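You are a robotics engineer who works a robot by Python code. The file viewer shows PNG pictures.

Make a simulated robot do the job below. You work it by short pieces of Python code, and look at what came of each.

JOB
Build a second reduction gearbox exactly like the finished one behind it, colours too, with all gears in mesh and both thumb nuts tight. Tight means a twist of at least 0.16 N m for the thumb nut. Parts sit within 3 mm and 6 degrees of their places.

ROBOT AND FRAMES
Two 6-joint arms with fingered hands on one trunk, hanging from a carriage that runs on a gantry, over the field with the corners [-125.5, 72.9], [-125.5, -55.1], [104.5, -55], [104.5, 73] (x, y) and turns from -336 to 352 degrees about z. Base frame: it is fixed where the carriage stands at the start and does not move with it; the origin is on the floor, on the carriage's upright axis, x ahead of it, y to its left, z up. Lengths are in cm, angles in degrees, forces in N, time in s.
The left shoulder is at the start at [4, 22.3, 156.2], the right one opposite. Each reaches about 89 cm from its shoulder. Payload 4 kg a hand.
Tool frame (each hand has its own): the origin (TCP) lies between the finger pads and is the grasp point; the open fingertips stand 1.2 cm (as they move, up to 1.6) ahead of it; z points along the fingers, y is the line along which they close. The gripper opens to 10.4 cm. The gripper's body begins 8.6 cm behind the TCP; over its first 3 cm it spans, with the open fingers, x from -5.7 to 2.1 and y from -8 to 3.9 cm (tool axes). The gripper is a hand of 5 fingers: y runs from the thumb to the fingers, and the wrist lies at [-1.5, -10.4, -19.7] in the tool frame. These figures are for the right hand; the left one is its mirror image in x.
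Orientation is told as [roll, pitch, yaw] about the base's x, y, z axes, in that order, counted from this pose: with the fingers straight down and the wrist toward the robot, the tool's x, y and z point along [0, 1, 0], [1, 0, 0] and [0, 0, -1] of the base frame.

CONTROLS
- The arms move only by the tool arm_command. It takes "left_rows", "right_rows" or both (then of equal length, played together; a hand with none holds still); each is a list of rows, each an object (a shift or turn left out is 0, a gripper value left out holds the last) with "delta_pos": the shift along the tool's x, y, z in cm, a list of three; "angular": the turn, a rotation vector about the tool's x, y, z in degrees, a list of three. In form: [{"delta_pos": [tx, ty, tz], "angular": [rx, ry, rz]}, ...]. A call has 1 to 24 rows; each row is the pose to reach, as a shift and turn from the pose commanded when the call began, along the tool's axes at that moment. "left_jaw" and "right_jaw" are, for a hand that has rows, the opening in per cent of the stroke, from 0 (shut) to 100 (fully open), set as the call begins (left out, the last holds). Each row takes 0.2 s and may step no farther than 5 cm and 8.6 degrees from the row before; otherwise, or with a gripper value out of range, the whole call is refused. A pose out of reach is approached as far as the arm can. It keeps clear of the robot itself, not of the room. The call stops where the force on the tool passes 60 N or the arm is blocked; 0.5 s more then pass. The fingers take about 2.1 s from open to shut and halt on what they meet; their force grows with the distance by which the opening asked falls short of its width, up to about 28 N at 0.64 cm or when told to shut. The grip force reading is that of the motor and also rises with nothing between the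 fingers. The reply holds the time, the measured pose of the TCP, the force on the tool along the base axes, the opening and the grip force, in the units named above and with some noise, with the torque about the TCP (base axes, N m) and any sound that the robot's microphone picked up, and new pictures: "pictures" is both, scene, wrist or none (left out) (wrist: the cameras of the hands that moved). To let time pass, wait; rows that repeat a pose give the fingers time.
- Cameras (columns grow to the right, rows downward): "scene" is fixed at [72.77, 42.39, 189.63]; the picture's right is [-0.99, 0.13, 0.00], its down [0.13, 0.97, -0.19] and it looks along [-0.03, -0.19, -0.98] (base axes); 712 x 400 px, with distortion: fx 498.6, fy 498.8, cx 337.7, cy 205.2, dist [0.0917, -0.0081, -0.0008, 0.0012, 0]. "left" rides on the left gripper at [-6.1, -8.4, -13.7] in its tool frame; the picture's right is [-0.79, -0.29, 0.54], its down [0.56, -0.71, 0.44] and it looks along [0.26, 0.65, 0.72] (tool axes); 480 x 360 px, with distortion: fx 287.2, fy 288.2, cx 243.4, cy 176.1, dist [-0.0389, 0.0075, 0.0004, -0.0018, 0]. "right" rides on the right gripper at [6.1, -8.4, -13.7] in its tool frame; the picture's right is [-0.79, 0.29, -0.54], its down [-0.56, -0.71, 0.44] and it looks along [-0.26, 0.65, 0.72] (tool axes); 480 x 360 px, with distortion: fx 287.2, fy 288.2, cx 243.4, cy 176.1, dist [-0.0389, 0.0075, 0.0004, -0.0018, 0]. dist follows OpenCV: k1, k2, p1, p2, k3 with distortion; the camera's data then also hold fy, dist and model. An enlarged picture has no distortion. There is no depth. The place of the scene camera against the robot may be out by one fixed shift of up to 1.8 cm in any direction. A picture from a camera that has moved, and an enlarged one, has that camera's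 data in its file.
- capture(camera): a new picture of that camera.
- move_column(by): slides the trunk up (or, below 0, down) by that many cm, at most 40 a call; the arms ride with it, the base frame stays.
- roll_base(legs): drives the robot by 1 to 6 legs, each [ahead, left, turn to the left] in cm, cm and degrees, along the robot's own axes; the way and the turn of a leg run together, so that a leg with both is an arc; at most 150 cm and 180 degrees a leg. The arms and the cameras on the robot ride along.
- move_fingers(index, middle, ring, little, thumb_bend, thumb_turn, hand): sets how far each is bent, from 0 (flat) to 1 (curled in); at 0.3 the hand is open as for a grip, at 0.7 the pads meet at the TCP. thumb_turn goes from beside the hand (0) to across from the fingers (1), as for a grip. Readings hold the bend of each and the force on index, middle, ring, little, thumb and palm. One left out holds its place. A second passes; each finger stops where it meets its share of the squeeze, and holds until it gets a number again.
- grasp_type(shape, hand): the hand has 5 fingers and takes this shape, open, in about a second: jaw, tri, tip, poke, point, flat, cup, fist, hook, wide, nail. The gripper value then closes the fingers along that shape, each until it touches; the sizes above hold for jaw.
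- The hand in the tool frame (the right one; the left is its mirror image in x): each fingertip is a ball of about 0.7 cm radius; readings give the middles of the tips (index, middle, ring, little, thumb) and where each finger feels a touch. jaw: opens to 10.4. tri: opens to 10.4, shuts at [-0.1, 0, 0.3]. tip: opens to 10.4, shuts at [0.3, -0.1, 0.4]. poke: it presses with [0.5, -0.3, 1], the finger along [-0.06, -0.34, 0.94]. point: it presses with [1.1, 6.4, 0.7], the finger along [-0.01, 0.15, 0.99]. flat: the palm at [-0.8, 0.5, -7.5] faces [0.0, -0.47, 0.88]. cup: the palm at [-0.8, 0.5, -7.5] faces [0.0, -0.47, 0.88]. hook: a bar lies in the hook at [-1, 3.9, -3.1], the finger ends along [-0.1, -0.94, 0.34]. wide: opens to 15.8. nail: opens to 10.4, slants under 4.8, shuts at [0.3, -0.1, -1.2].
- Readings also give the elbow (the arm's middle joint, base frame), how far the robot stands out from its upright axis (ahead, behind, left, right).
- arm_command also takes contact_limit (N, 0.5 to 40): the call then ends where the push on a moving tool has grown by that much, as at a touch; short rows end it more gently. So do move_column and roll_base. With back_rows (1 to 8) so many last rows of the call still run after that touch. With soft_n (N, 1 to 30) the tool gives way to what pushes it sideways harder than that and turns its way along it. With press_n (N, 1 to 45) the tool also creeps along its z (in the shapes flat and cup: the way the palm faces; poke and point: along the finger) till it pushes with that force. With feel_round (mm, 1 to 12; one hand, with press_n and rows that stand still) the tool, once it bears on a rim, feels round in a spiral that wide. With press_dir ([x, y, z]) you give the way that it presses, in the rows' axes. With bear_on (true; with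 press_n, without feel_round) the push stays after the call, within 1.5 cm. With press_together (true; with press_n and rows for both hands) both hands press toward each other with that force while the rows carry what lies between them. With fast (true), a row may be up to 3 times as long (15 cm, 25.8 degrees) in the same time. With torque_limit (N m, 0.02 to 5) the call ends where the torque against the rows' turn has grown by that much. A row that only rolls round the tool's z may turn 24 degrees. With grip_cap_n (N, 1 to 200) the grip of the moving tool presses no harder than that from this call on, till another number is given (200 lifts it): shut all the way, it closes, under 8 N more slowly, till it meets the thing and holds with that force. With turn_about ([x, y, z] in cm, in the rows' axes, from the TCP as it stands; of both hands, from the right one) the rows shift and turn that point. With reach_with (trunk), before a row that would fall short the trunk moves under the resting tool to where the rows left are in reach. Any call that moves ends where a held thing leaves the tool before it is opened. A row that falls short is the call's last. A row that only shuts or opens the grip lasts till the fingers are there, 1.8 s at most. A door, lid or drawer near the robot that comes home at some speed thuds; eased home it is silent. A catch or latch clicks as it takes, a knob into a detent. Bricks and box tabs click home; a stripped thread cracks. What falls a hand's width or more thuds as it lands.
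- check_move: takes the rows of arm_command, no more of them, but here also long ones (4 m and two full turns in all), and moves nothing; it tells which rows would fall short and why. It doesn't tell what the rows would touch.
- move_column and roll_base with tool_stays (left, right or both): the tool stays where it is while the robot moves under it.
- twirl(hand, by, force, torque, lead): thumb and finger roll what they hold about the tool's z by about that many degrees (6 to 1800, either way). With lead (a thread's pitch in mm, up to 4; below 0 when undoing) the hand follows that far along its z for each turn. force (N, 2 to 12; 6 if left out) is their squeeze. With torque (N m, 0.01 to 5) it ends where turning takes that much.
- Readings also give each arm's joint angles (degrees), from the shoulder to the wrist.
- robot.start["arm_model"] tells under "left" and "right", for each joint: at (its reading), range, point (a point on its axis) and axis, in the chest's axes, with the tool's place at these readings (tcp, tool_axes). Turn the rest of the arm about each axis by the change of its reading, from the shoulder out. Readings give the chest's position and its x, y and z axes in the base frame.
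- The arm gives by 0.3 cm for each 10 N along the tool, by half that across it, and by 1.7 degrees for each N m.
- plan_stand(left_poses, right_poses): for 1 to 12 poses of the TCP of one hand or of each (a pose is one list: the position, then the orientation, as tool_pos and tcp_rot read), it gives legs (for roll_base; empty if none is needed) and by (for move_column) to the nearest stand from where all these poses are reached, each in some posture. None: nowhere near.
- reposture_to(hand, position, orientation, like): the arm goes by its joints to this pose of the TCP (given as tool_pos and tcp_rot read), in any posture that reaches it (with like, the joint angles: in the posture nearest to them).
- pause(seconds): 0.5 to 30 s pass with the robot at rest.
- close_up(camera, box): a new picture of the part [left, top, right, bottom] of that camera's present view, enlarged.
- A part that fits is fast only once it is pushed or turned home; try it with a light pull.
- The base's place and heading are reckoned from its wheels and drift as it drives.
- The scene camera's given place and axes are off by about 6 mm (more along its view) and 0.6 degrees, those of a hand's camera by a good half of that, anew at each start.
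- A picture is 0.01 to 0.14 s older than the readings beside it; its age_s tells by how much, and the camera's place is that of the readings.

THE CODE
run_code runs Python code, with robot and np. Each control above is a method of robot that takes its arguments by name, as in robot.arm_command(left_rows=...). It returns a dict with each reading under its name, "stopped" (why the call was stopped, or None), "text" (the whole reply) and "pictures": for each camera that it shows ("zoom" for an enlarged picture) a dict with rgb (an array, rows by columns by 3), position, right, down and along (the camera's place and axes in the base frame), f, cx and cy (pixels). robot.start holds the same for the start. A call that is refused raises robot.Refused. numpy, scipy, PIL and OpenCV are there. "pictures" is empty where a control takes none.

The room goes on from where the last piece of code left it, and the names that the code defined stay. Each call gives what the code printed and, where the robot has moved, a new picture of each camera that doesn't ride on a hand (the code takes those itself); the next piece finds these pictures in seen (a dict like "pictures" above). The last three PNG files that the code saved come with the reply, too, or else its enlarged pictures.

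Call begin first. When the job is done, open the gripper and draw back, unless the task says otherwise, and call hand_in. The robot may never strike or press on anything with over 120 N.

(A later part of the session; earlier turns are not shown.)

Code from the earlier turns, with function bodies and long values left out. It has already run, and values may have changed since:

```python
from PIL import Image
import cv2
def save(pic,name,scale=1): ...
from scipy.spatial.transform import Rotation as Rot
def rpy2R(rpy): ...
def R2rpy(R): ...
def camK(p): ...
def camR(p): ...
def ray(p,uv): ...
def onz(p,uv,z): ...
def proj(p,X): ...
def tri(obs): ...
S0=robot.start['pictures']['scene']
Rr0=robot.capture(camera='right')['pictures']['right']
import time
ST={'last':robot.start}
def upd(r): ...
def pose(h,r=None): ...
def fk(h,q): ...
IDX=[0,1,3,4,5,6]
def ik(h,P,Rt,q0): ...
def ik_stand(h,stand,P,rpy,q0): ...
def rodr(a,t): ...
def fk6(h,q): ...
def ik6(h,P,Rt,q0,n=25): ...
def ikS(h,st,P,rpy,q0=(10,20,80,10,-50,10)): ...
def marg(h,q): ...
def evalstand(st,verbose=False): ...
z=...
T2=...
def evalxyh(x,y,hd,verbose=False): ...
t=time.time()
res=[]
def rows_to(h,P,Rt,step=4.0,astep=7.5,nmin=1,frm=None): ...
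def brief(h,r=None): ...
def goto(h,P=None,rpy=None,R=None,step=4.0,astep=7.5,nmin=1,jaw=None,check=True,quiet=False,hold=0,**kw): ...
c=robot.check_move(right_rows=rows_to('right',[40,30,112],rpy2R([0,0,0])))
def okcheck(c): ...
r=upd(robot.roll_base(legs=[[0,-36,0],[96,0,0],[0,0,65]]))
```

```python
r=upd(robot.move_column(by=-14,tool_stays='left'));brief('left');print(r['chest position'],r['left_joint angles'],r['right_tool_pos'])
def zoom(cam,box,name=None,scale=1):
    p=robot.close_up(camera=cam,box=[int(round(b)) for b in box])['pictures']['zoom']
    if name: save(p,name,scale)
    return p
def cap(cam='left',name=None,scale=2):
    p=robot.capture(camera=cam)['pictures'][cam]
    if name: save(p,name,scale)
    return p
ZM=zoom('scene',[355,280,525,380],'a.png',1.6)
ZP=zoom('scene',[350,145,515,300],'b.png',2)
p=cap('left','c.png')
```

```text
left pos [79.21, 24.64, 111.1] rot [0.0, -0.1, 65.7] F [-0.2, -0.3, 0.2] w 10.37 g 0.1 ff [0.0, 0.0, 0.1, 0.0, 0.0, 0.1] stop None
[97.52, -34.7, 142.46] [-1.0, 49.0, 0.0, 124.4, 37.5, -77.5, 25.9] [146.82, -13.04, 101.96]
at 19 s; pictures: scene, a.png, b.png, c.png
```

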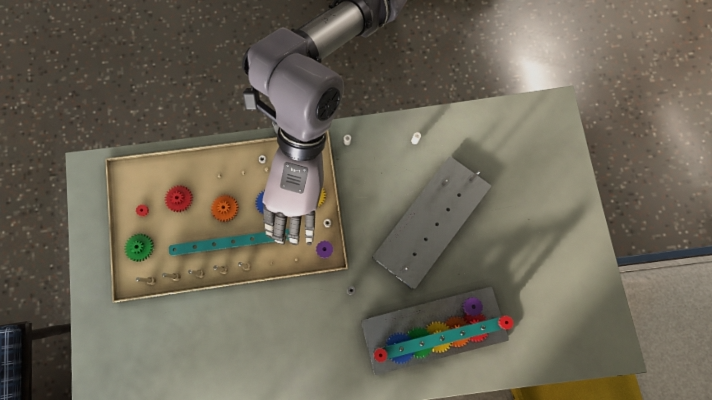

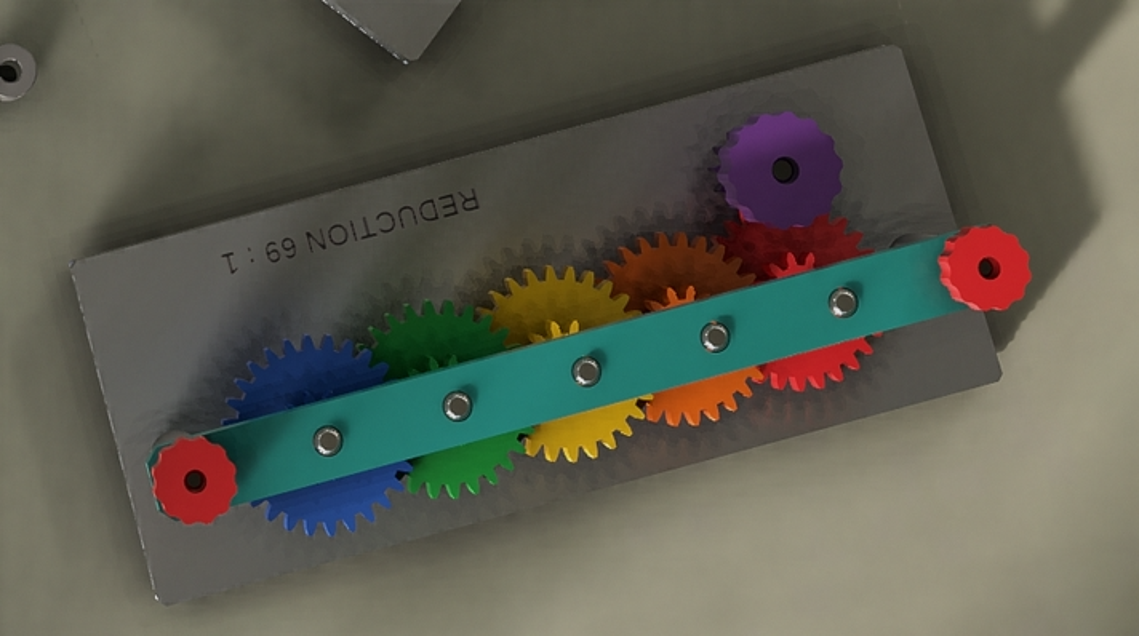

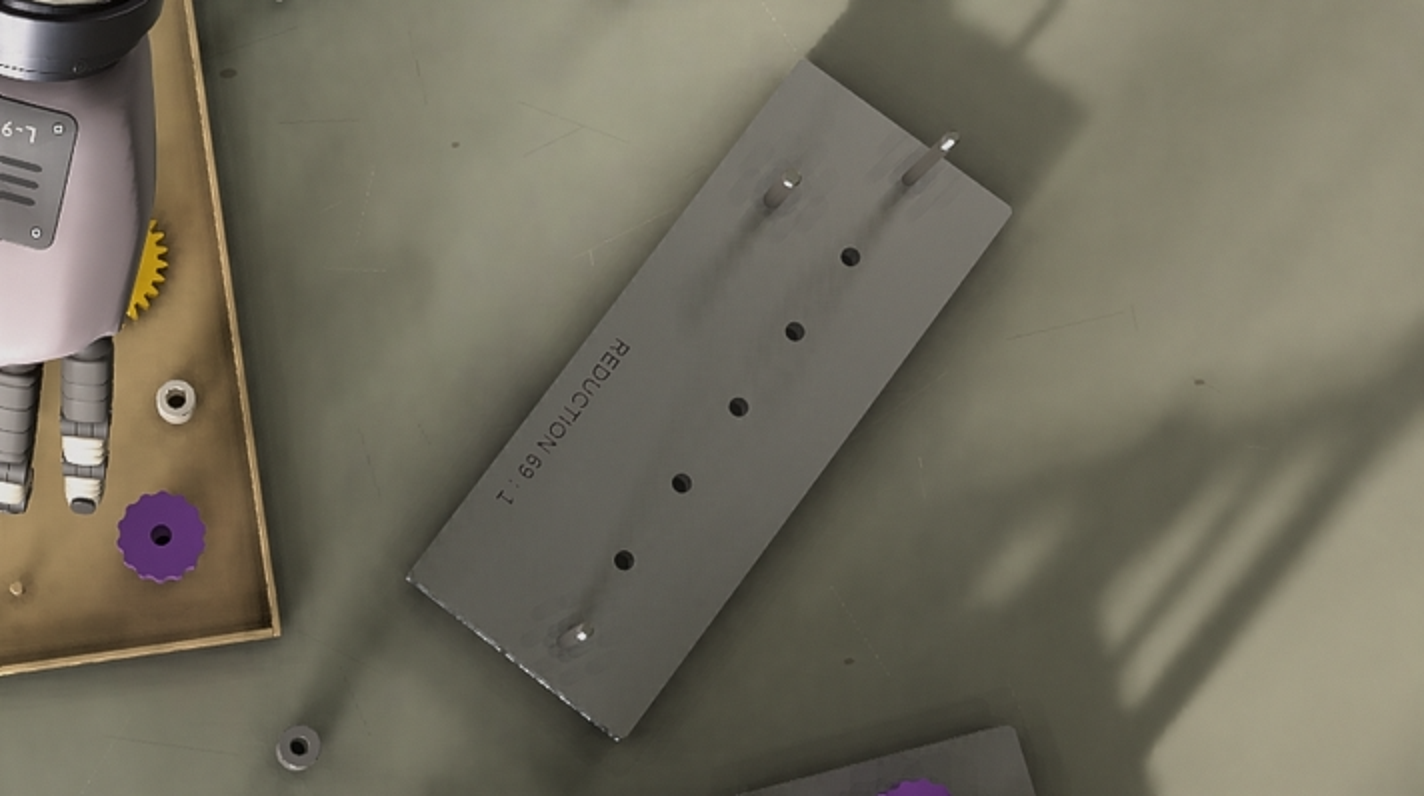

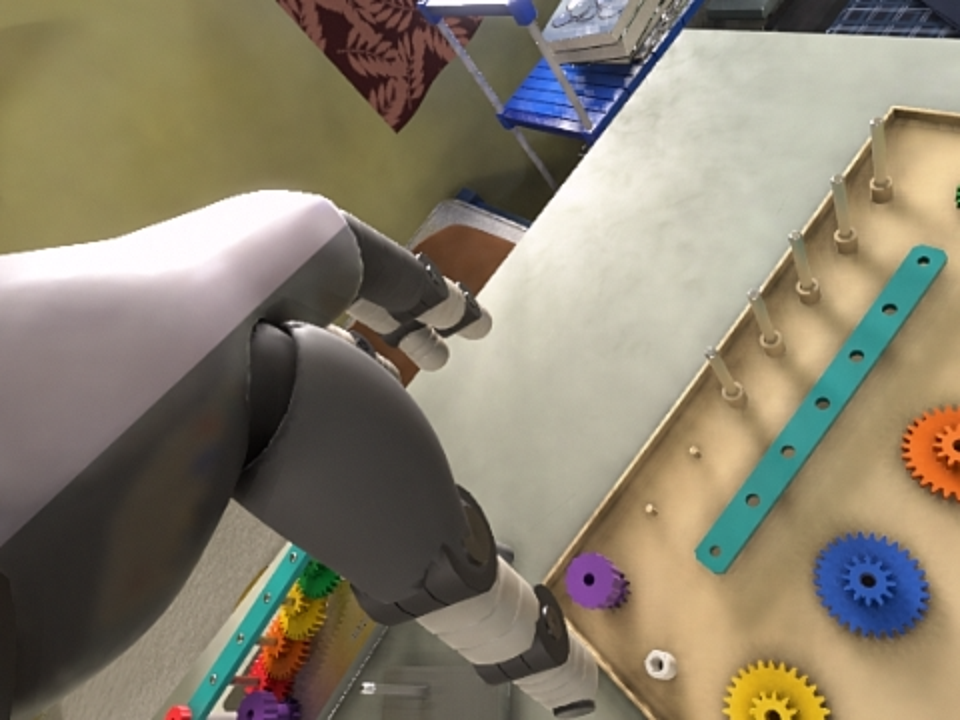

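```python
CAMP={'left':np.array([-6.1,-8.4,-13.7]),'right':np.array([6.1,-8.4,-13.7])}
def upright(p,X,half,W=900,H=None,up=(0,0,1)):
    # virtual camera looking at X, 'half' cm half width at X, gravity down
    H=H or W;o=np.array(p['position'],float);a=np.array(X,float)-o;D=np.linalg.norm(a);a/=D
    rt=np.cross(a,up);rt/=np.linalg.norm(rt);dn=np.cross(a,rt)
    q=dict(position=o,right=rt,down=dn,along=a,f=W/2/half*D,cx=(W-1)/2,cy=(H-1)/2)
    uu,vv=np.meshgrid(np.arange(W),np.arange(H))
    d=((uu-q['cx'])/q['f'])[...,None]*rt+((vv-q['cy'])/q['f'])[...,None]*dn+a
    c=d@camR(p);x=c[...,0]/c[...,2];y=c[...,1]/c[...,2]
    if p.get('dist') is not None:
        k1,k2,p1,p2,k3=p['dist'];r2=x*x+y*y;k=1+k1*r2+k2*r2*r2
        x,y=x*k+2*p1*x*y+p2*(r2+2*x*x),y*k+p1*(r2+2*y*y)+2*p2*x*y
    q['rgb']=cv2.remap(np.ascontiguousarray(p['rgb']),(x*p['f']+p['cx']).astype(np.float32),(y*p.get('fy',p['f'])+p['cy']).astype(np.float32),cv2.INTER_CUBIC)
    for k in ('tcp','Rt','h'): 
        if k in p: q[k]=p[k]
    return q
SZ={'left':(480,360),'right':(480,360),'scene':(712,400)}
def zoomat(cam,X,half,aspect=1.0):
    p=cap(cam);uv=proj(p,X)[0];D=(np.array(X)-p['position'])@p['along'];hp=half/D*p['f']
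    W,H=SZ[cam];hx=min(hp*aspect,W/2);hy=min(hp,H/2)
    cx=np.clip(uv[0],hx,W-hx);cy=np.clip(uv[1],hy,H-hy)
    z=zoom(cam,[cx-hx,cy-hy,cx+hx,cy+hy])
    if cam!='scene': z['tcp'],z['Rt']=pose(cam);z['h']=cam
    return z
goto('left',[66,22,108],[0,-15,110])
goto('left',[63,22,96],[0,-32,125])
print(ST['last']['left_joint angles'],ST['last']['chest position'])
p=cap('left','a.png')
z=zoomat('left',[55,50,86],15);print(z['rgb'].shape,z['f'])
save(upright(z,[55,50,86],16,1200,700),'b.png')
```

```text
Traceback (most recent call last):
  File "code12", line 26, in <module>
    goto('left',[66,22,108],[0,-15,110])
    ~~~~^^^^^^^^^^^^^^^^^^^^^^^^^^^^^^^^
  File "code9", line 22, in goto
    if not okcheck(c): raise RuntimeError('check: '+c['text'])
                       ^^^^^^^^^^^^^^^^^^^^^^^^^^^^^^^^^^^^^^^
RuntimeError: check: left hand would fall short: row 4, 5, 6, 7 (row 4: the arm can't take that pose from this posture; short by 2.2 cm and 7.0 degrees; the last pose is in reach with the trunk moved by 5.0 cm; with reach_with the robot looks for a place from which the rows are in reach)
left fingertips at the last pose, as now bent (base frame): [[65.1, 27.7, 109.1], [63.1, 27.1, 109.0], [61.2, 26.3, 109.4], [59.2, 24.6, 111.0], [68.0, 16.7, 106.2]]
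at 19 s; pictures: scene
```

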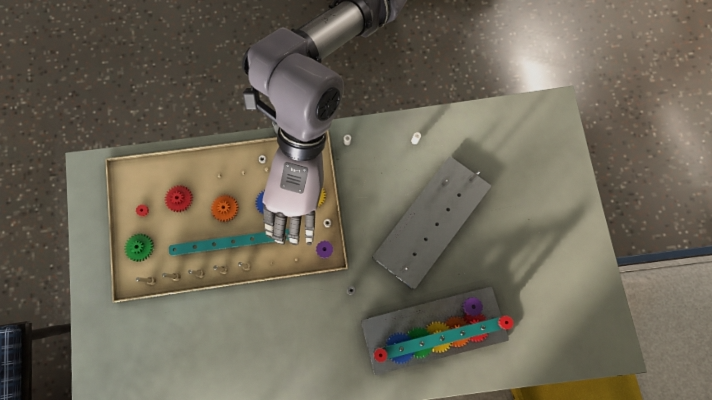

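```python
def chest():
    r=ST['last'];A=np.array(r['chest axes']);c=r['chest position']
    return (c[0],c[1],np.degrees(np.arctan2(A[0][1],A[0][0])),c[2])
def qnow(h): return np.array(ST['last'][h+'_joint angles'])[IDX]
def simpath(h,wps,z=None,verbose=True):
    st=list(chest());p,R=pose(h)
    q=qnow(h)
    if z is not None: st[3]=z
    Rb=rodr((0,0,1),np.radians(st[2]));worst=1e9
    for P,rpy in wps:
        P=np.array(P,float);Rt=rpy2R(rpy);w=Rot.from_matrix(R.T@Rt).as_rotvec()
        n=int(max(2,np.linalg.norm(P-p)/3,np.degrees(np.linalg.norm(w))/6));em=0
        for i in range(1,n+1):
            q,e=ik6(h,Rb.T@(p+(P-p)*i/n-[st[0],st[1],st[3]]),Rb.T@R@Rot.from_rotvec(w*i/n).as_matrix(),q);em=max(em,e);worst=min(worst,marg(h,q))
        if verbose: print(P,rpy,q.round(0),round(em,2))
        if em>0.1: worst=-100
        p,R=P,Rt
    return worst
for z in (142,150):
    print(z,simpath('left',[([76,26,100],[0,0,85]),([63,24,96],[0,-32,120])],z))
```

```text
[ 76.  26. 100.] [0, 0, 85] [ -4.  33. 111.  15. -71.  32.] 0.0
[63. 24. 96.] [0, -32, 120] [-21.  29.  95. -48. -53.  96.] 0.0
142 22.85285695174258
[ 76.  26. 100.] [0, 0, 85] [ -4.  26.  98.  10. -60.  27.] 0.0
[63. 24. 96.] [0, -32, 120] [-16.  24.  76. -63. -44. 110.] 0.01
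150 32.3164582287818
at 19 s; pictures: none, as the robot has not moved
```

```python
goto('left',[76,26,100],[0,0,85])
goto('left',[63,24,97],[0,-32,120])
print(ST['last']['left_joint angles'],ST['last']['chest position'])
p=cap('left','a.png')
z=zoomat('left',[55,50,86],15);print(z['rgb'].shape,z['f'])
save(upright(z,[55,50,86],16,1200,700),'b.png')
```

```text
left pos [75.88, 25.94, 100.06] rot [-0.2, 0.1, 85.1] F [-0.1, -0.3, 0.7] w 10.37 g 0.0 ff [0.1, 0.1, 0.1, 0.1, 0.0, 0.0] stop None
left pos [63.11, 24.22, 96.79] rot [0.1, -32.1, 119.7] F [-0.5, -0.5, 0.1] w 10.37 g 0.1 ff [0.0, 0.1, 0.1, 0.0, 0.0, 0.1] stop None
[-20.6, 29.6, 0.0, 94.9, -46.9, -53.5, 95.1] [97.52, -34.7, 142.46]
(358, 480, 3) 505.1
at 22 s; pictures: scene, a.png, b.png
```

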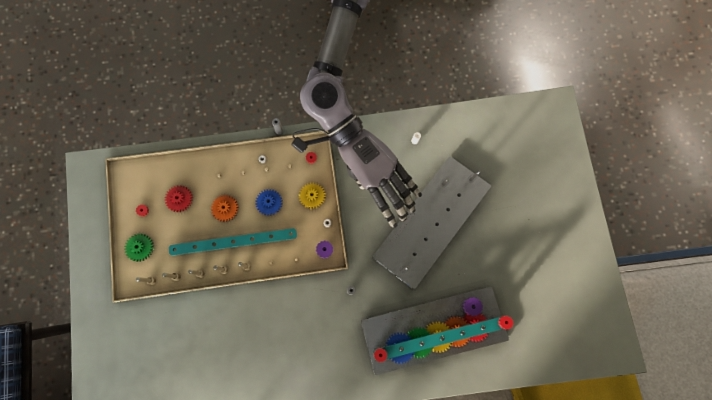

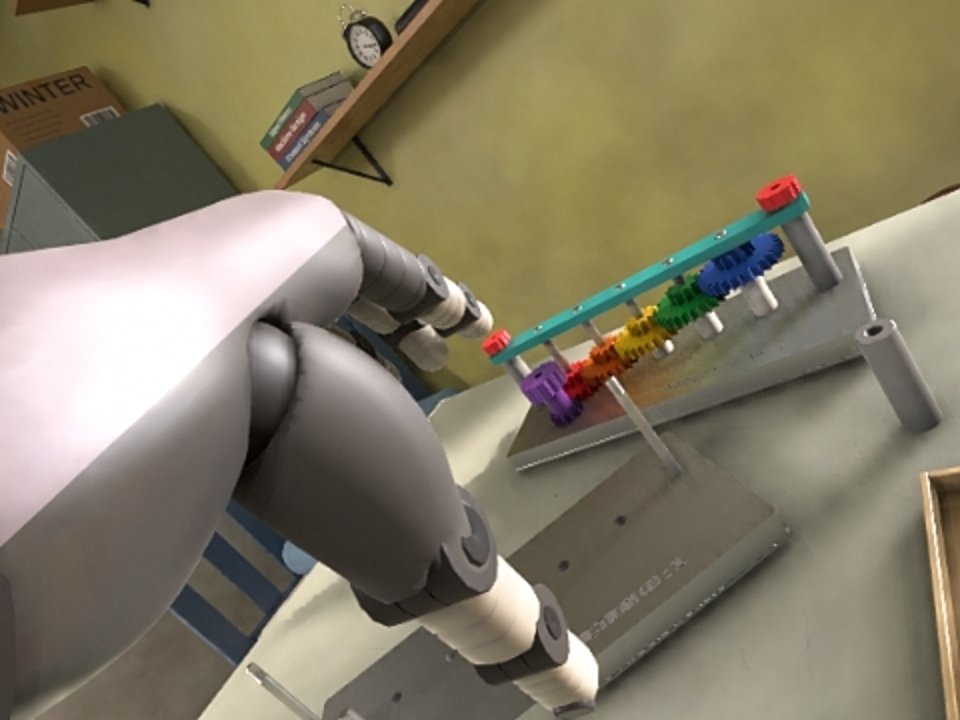

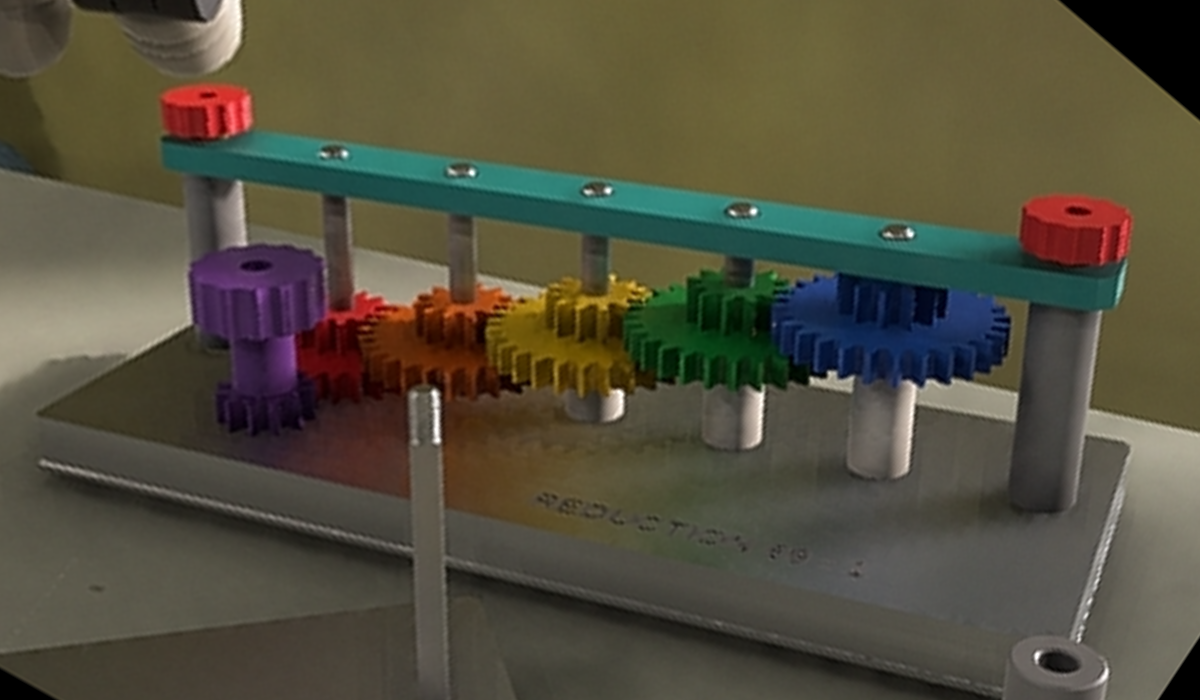

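```python
V1=cap('left');V1['tcp'],V1['Rt']=pose('left')
za=zoom('left',[230,150,330,225]);zb=zoom('left',[335,80,435,165]);zc=zoom('left',[290,120,380,190])
def ctr(z,D):
    o,v=ray(z,(z['rgb'].shape[1]/2,z['rgb'].shape[0]/2));return o+v*D
MA=upright(za,ctr(za,50),9,1100,900);MB=upright(zb,ctr(zb,42),8,1100,900);MC=upright(zc,ctr(zc,45),7,1100,900)
save(MA,'a.png');save(MB,'b.png');save(MC,'c.png')
```

```text
at 22 s; pictures: a.png, b.png, c.png
```

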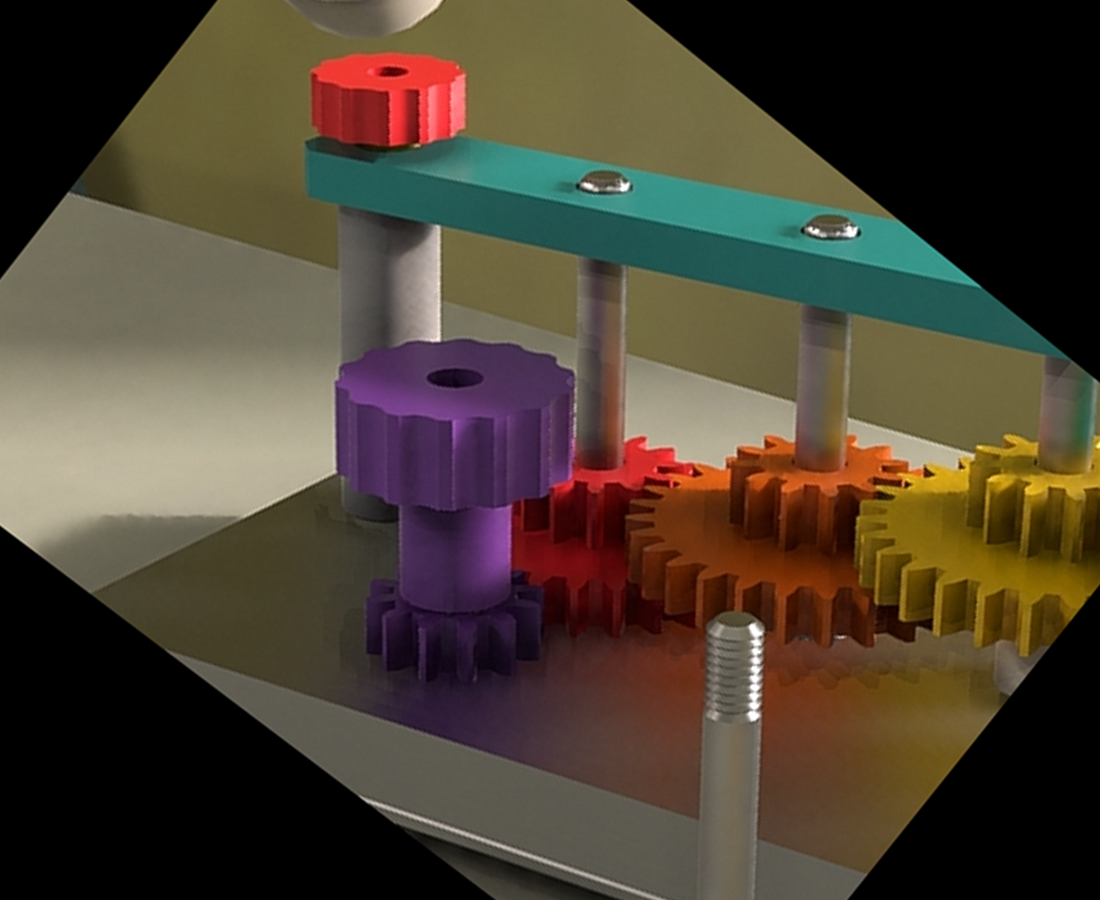

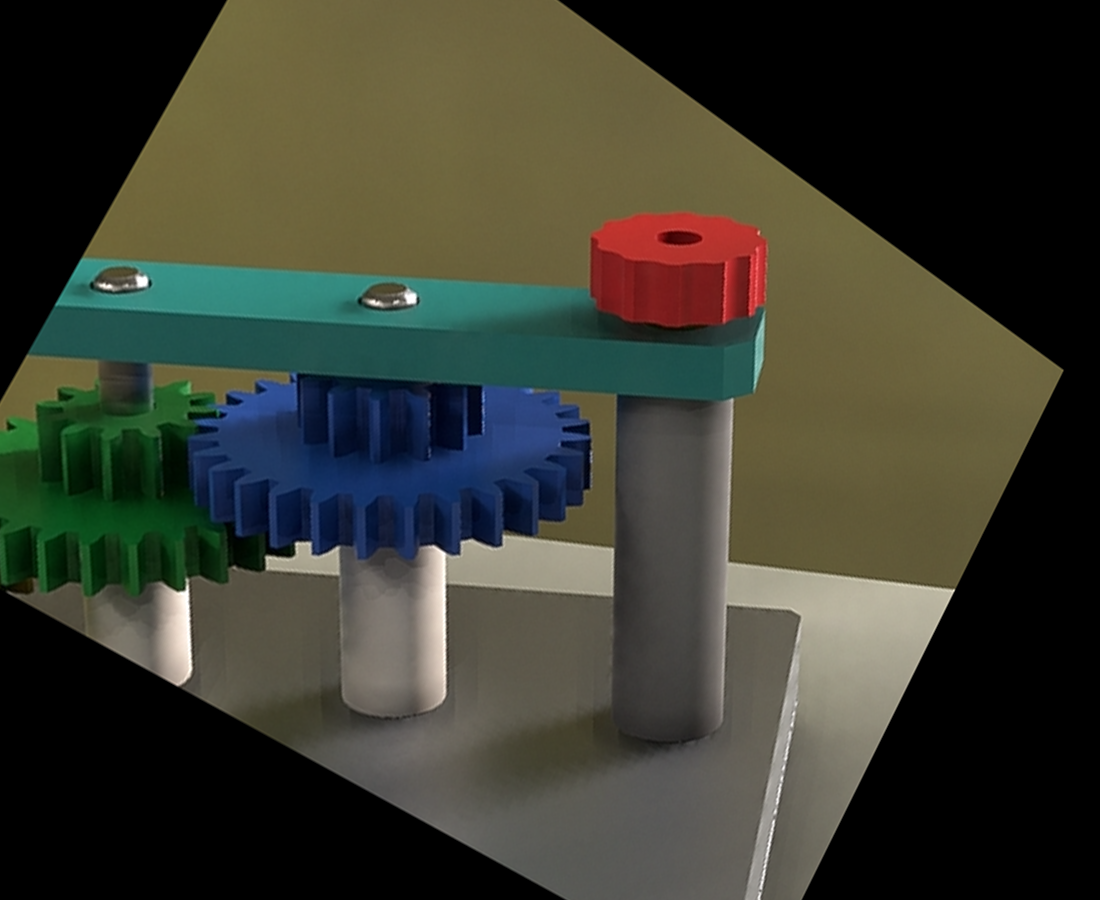

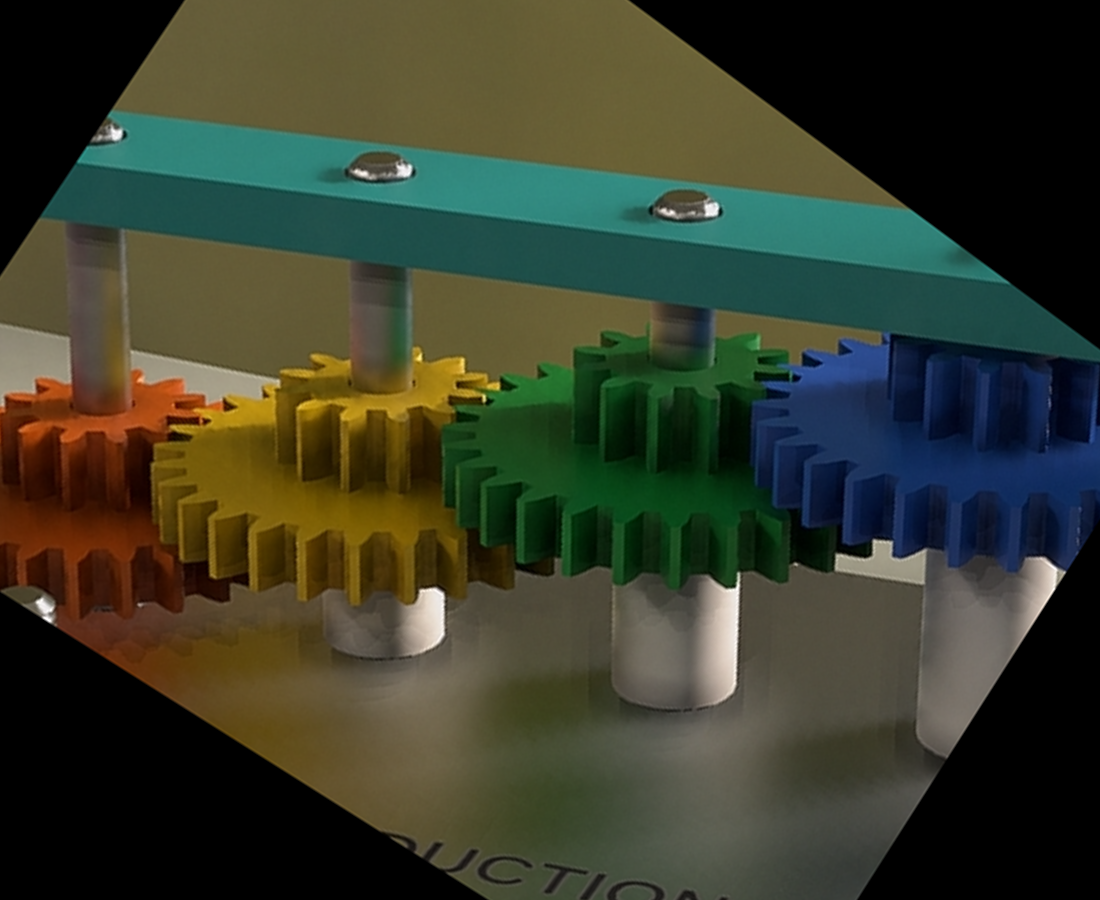

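```python
CAMR={'left':camR(dict(right=[-0.79,-0.29,0.54],down=[0.56,-0.71,0.44],along=[0.26,0.65,0.72]))}
def viewpose(X,rpy,uv=(360,170),D=25):
    R=rpy2R(rpy);d=np.array([(uv[0]-243.4)/287.2,(uv[1]-176.1)/288.2,1]);d/=np.linalg.norm(d)
    return np.array(X,float)-R@(CAMR['left']@d)*D-R@CAMP['left']
for rpy in ([0,0,90],[0,0,115],[0,0,140],[0,0,160]):
    P=viewpose([50,28.4,83.5],rpy,(370,190),36);print(rpy,P,simpath('left',[(P,rpy)]))
```

```text
[ 41.77  20.81 101.98] [0, 0, 90] [-63.  84.  63. -12.  10. 121.] 9.79
[0, 0, 90] [ 41.77  20.81 101.98] -100
[ 45.75  18.05 101.98] [0, 0, 115] [-46.  74.  98.  26. -36.  86.] 11.08
[0, 0, 115] [ 45.75  18.05 101.98] -100
[ 50.53  17.22 101.98] [0, 0, 140] [-46.  74. 118.  29. -70. 115.] 15.88
[0, 0, 140] [ 50.53  17.22 101.98] -100
[ 54.32  18.07 101.98] [0, 0, 160] [-42.  83. 116.  35. -81. 137.] 1.53
[0, 0, 160] [ 54.32  18.07 101.98] -100
at 22 s; pictures: none, as the robot has not moved
```

```python
def bestz(h,wps,zs=range(122,163,4),verbose=True):
    out=[]
    for z in zs:
        st=list(chest());st[3]=z;p,R=pose(h)
        q,e=ikS(h,st,p,R2rpy(R),qnow(h))
        if e>0.1: out.append((-200,z));continue
        out.append((round(float(simpath(h,wps,z,False)),1),z))
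    if verbose: print(out)
    return max(out)
goto('left',[63,24,98],[0,0,120])
for rpy in ([0,0,100],[0,0,115],[0,0,140],[0,0,160],[0,-20,140],[20,0,130],[-20,0,130]):
    P=viewpose([51,29.4,83.5],rpy,(370,190),32);print(rpy,P,bestz('left',[(P,rpy)],range(138,163,4)))
```

```text
left pos [62.96, 23.88, 98.03] rot [0.1, -0.1, 120.0] F [-0.3, -0.5, 0.3] w 10.37 g 0.1 ff [0.0, 0.0, 0.0, 0.0, 0.0, 0.0] stop None
[(-100.0, 138), (-100.0, 142), (6.3, 146), (19.0, 150), (21.4, 154), (21.1, 158), (19.5, 162)]
[0, 0, 100] [44.14 22.29 98.41] (21.4, 154)
[(-100.0, 138), (-100.0, 142), (-100.0, 146), (28.9, 150), (30.8, 154), (27.5, 158), (22.1, 162)]
[0, 0, 115] [46.22 20.76 98.41] (30.8, 154)
[(-100.0, 138), (-100.0, 142), (28.3, 146), (38.5, 150), (44.8, 154), (50.0, 158), (42.4, 162)]
[0, 0, 140] [50.32 19.54 98.41] (50.0, 158)
[(-100.0, 138), (26.1, 142), (28.7, 146), (33.5, 150), (39.4, 154), (46.3, 158), (44.6, 162)]
[0, 0, 160] [53.73 19.9  98.41] (46.3, 158)
[(26.0, 138), (32.5, 142), (36.8, 146), (40.7, 150), (44.7, 154), (46.8, 158), (36.3, 162)]
[0, -20, 140] [53.95 16.49 95.52] (46.8, 158)
[(22.7, 138), (26.0, 142), (30.9, 146), (36.7, 150), (43.1, 154), (49.2, 158), (36.7, 162)]
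[20, 0, 130] [ 52.89  23.4  100.24] (49.2, 158)
[(-100.0, 138), (-100.0, 142), (-100.0, 146), (8.9, 150), (7.6, 154), (4.6, 158), (3.7, 162)]
[-20, 0, 130] [45.08 16.84 94.78] (8.9, 150)
at 23 s; pictures: scene
```

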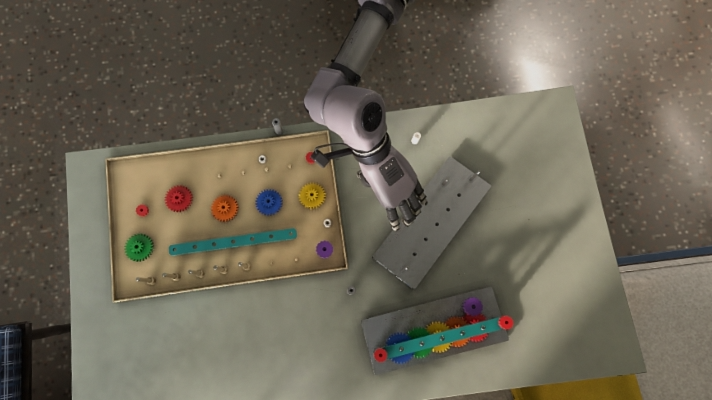

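```python
def column(z,h='left'):
    dz=z-chest()[3]
    if abs(dz)>0.5:
        r=upd(robot.move_column(by=float(dz),tool_stays=h))
        if r['stopped']: print('column',r['stopped'])
column(152);brief('left');print(chest())
def jaw(h,pct,n=1,**kw):
    r=upd(robot.arm_command(**{h+'_rows':[dict(delta_pos=[0,0,0])]*n,h+'_jaw':float(pct)},**kw));return r
ims=[];TIPS={}
for sh in ('tri','tip','nail'):
    r=upd(robot.grasp_type(shape=sh,hand='left'));row=[]
    for pct in (100,75,58,40,25,15,7,0):
        r=jaw('left',pct,1);r=upd(robot.pause(seconds=0.5))
        TIPS[sh,pct]=np.array(r['left_fingertips'])
        print(sh,pct,r['left_width'],r['left_fingertips'])
        if pct in (58,15,0): row.append(cap('left')['rgb'])
    ims.append(np.hstack(row))
Image.fromarray(np.vstack(ims)).save('a.png')
```

```text
left pos [63.0, 23.92, 97.98] rot [0.1, -0.2, 120.0] F [-0.7, 0.4, 0.9] w 10.37 g 0.1 ff [0.1, 0.0, 0.0, 0.0, 0.0, 0.1] stop None
(97.53, -34.86, np.float64(65.73149894771298), 151.57)
tri 100 10.4 [[-1.1, 5.85, 0.32], [1.07, 5.9, 0.35], [2.6, -0.73, -5.5], [4.21, -0.92, -6.16], [-0.01, -6.06, 0.19]]
tri 75 7.48 [[-0.94, 4.59, 0.38], [0.98, 4.61, 0.36], [2.6, -0.68, -5.43], [4.24, -0.99, -6.14], [0.0, -4.64, 0.34]]
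tri 58 5.9 [[-0.86, 3.67, 0.43], [0.97, 3.72, 0.36], [2.63, -0.74, -5.53], [4.25, -0.92, -6.2], [-0.02, -3.77, 0.28]]
tri 40 4.04 [[-0.83, 2.85, 0.34], [1.04, 2.87, 0.42], [2.65, -0.68, -5.61], [4.25, -0.92, -6.2], [-0.03, -2.9, 0.34]]
tri 25 2.66 [[-0.67, 2.03, 0.43], [1.03, 1.98, 0.37], [2.54, -0.75, -5.58], [4.25, -0.92, -6.2], [0.04, -2.06, 0.32]]
tri 15 1.53 [[-0.64, 1.48, 0.43], [1.07, 1.49, 0.44], [2.66, -0.73, -5.42], [4.25, -0.92, -6.2], [-0.02, -1.67, 0.29]]
tri 7 0.75 [[-0.64, 1.1, 0.41], [1.01, 1.06, 0.39], [2.6, -0.76, -5.53], [4.22, -1.02, -6.12], [-0.05, -1.05, 0.28]]
tri 0 0.0 [[-0.58, 0.48, 0.4], [1.02, 0.07, 0.18], [2.59, -0.69, -6.24], [4.23, -0.98, -6.69], [0.12, -0.07, 0.1]]
tip 100 10.36 [[-1.16, 5.7, 0.22], [0.99, -0.42, -4.65], [2.63, -0.68, -5.45], [4.2, -0.99, -6.25], [0.04, -5.94, 0.2]]
tip 75 7.88 [[-0.95, 4.49, 0.51], [0.99, -0.42, -4.65], [2.63, -0.68, -5.45], [4.21, -0.96, -6.11], [-0.01, -4.67, 0.22]]
tip 58 6.2 [[-0.89, 3.67, 0.36], [1.01, -0.4, -4.69], [2.6, -0.68, -5.53], [4.18, -0.96, -6.15], [0.03, -3.81, 0.29]]
tip 40 4.04 [[-0.82, 2.74, 0.46], [1.01, -0.4, -4.69], [2.58, -0.69, -5.58], [4.17, -1.0, -6.2], [0.01, -2.82, 0.21]]
tip 25 2.65 [[-0.64, 1.99, 0.44], [1.01, -0.4, -4.69], [2.58, -0.69, -5.58], [4.17, -1.0, -6.2], [-0.05, -2.18, 0.31]]
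tip 15 1.4 [[-0.75, 1.35, 0.47], [0.95, -0.36, -4.69], [2.58, -0.69, -5.58], [4.17, -1.0, -6.2], [-0.02, -1.51, 0.23]]
tip 7 0.66 [[-0.59, 0.97, 0.44], [0.99, -0.46, -4.7], [2.59, -0.67, -5.48], [4.21, -0.97, -6.18], [-0.01, -1.19, 0.36]]
tip 0 0.0 [[-0.42, -1.34, -0.47], [0.99, -0.22, -5.2], [2.59, -0.7, -6.18], [4.16, -1.03, -6.7], [0.36, 0.86, -0.34]]
nail 100 9.61 [[-1.16, 5.64, 0.32], [0.99, -0.33, -4.82], [2.58, -0.67, -5.48], [4.2, -0.96, -6.19], [-0.02, -5.96, 0.26]]
nail 75 7.98 [[-1.09, 4.52, 0.52], [0.99, -0.33, -4.82], [2.61, -0.72, -5.48], [4.25, -0.96, -6.11], [-0.02, -4.75, 0.29]]
nail 58 0.77 [[-0.73, 0.97, -1.15], [1.04, -0.5, -4.85], [2.62, -0.68, -5.58], [4.21, -0.99, -6.19], [0.03, -1.39, -1.01]]
nail 40 4.1 [[-0.79, 2.7, -1.21], [1.03, -0.45, -4.65], [2.6, -0.68, -5.55], [4.21, -0.99, -6.19], [-0.04, -2.9, -1.34]]
nail 25 2.66 [[-0.77, 1.98, -1.17], [1.03, -0.45, -4.65], [2.6, -0.68, -5.55], [4.15, -1.03, -6.27], [-0.21, -2.12, -1.29]]
nail 15 1.61 [[-0.69, 1.41, -1.27], [1.03, -0.45, -4.65], [2.57, -0.69, -5.6], [4.15, -1.03, -6.27], [-0.12, -1.5, -1.32]]
nail 7 0.73 [[-0.66, 0.96, -1.15], [1.03, -0.45, -4.65], [2.67, -0.71, -5.55], [4.15, -1.03, -6.27], [-0.09, -1.2, -1.27]]
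nail 0 0.0 [[-0.56, -0.27, -1.37], [0.94, -0.45, -5.31], [2.54, -0.73, -6.07], [4.2, -1.06, -6.64], [0.28, 0.14, -1.64]]
at 67 s; pictures: scene, a.png
```

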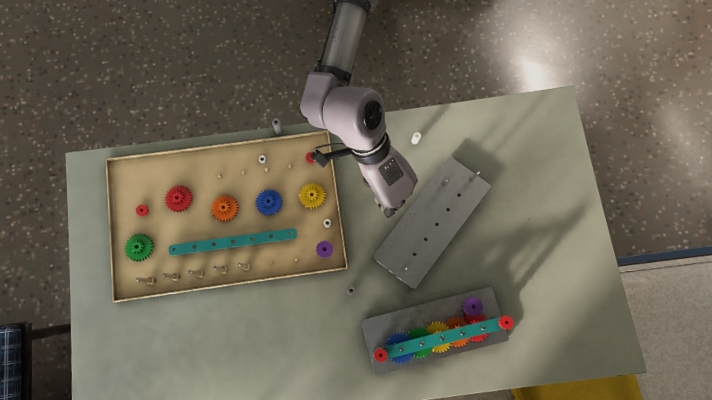

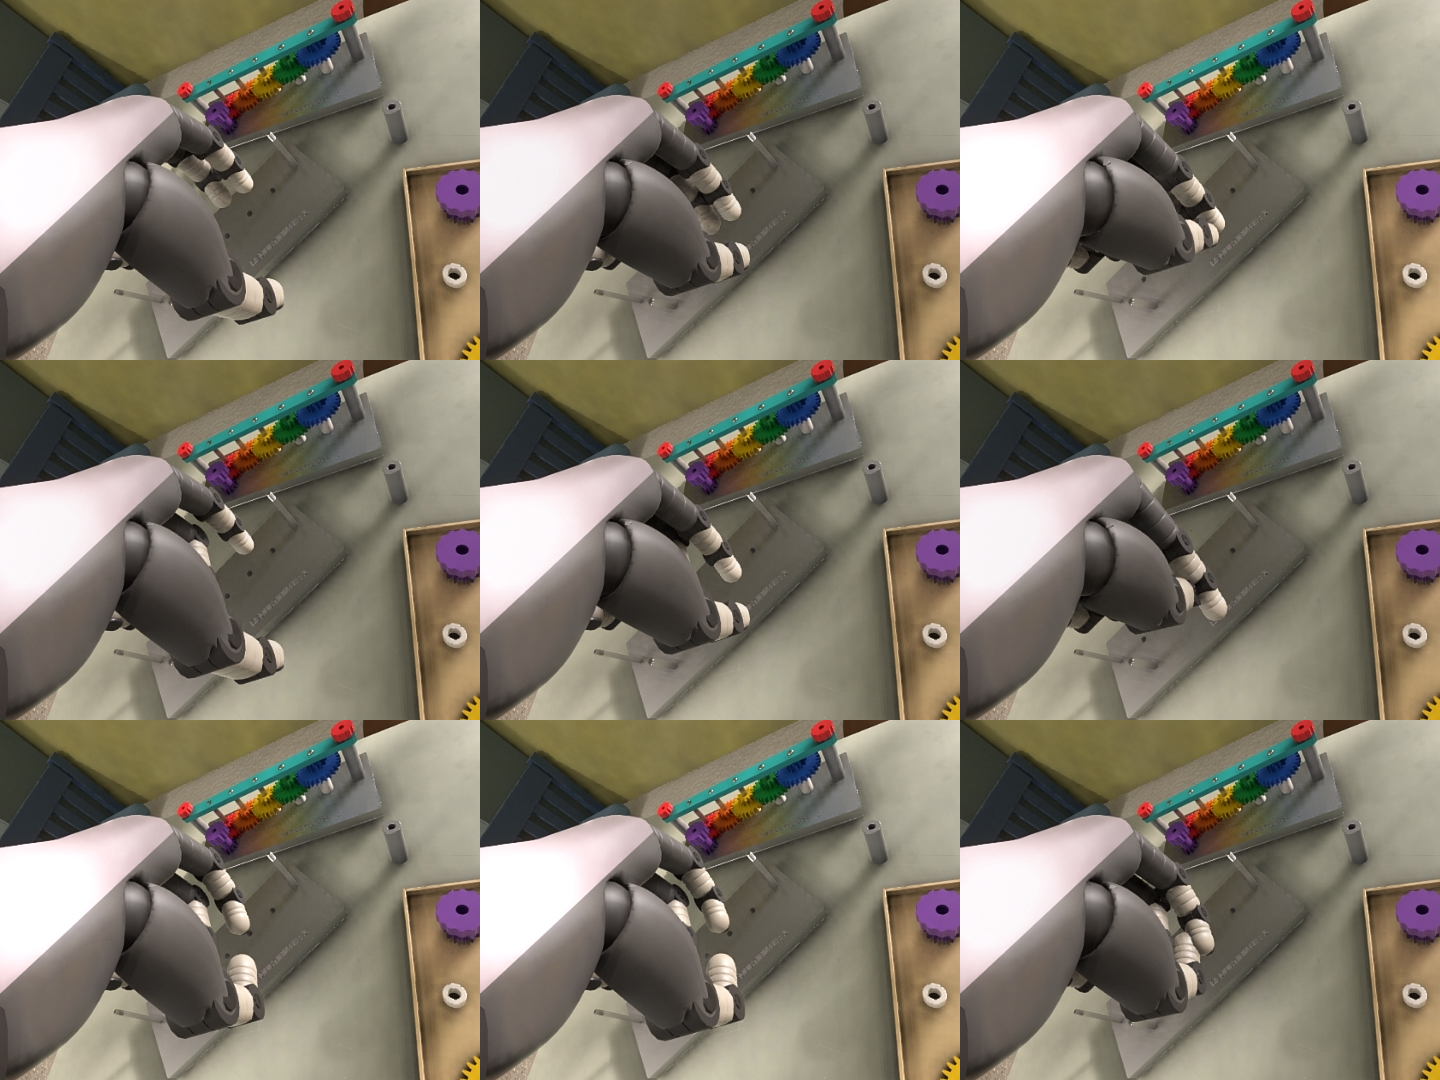

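```python
r=upd(robot.grasp_type(shape='tri',hand='left'));jaw('left',15)
def settle(t=0.5): return upd(robot.pause(seconds=t))
VIEWS=[]
def snap(cam='left'):
    p=cap(cam);p['tcp'],p['Rt']=pose(cam);p['h']=cam;return p
goto('left',[50,21,99],[0,0,130]);settle()
p=snap();save(p,'a.png',2)
z=zoomat('left',[50,28.4,83.5],9);save(z,'b.png',2)
```

```text
left pos [49.98, 20.94, 99.1] rot [-0.4, 0.2, 130.1] F [-0.1, 0.4, -0.2] w 1.5 g 0.1 ff [0.1, 0.1, 0.1, 0.1, 0.0, 0.0] stop None
at 75 s; pictures: scene, a.png, b.png
```

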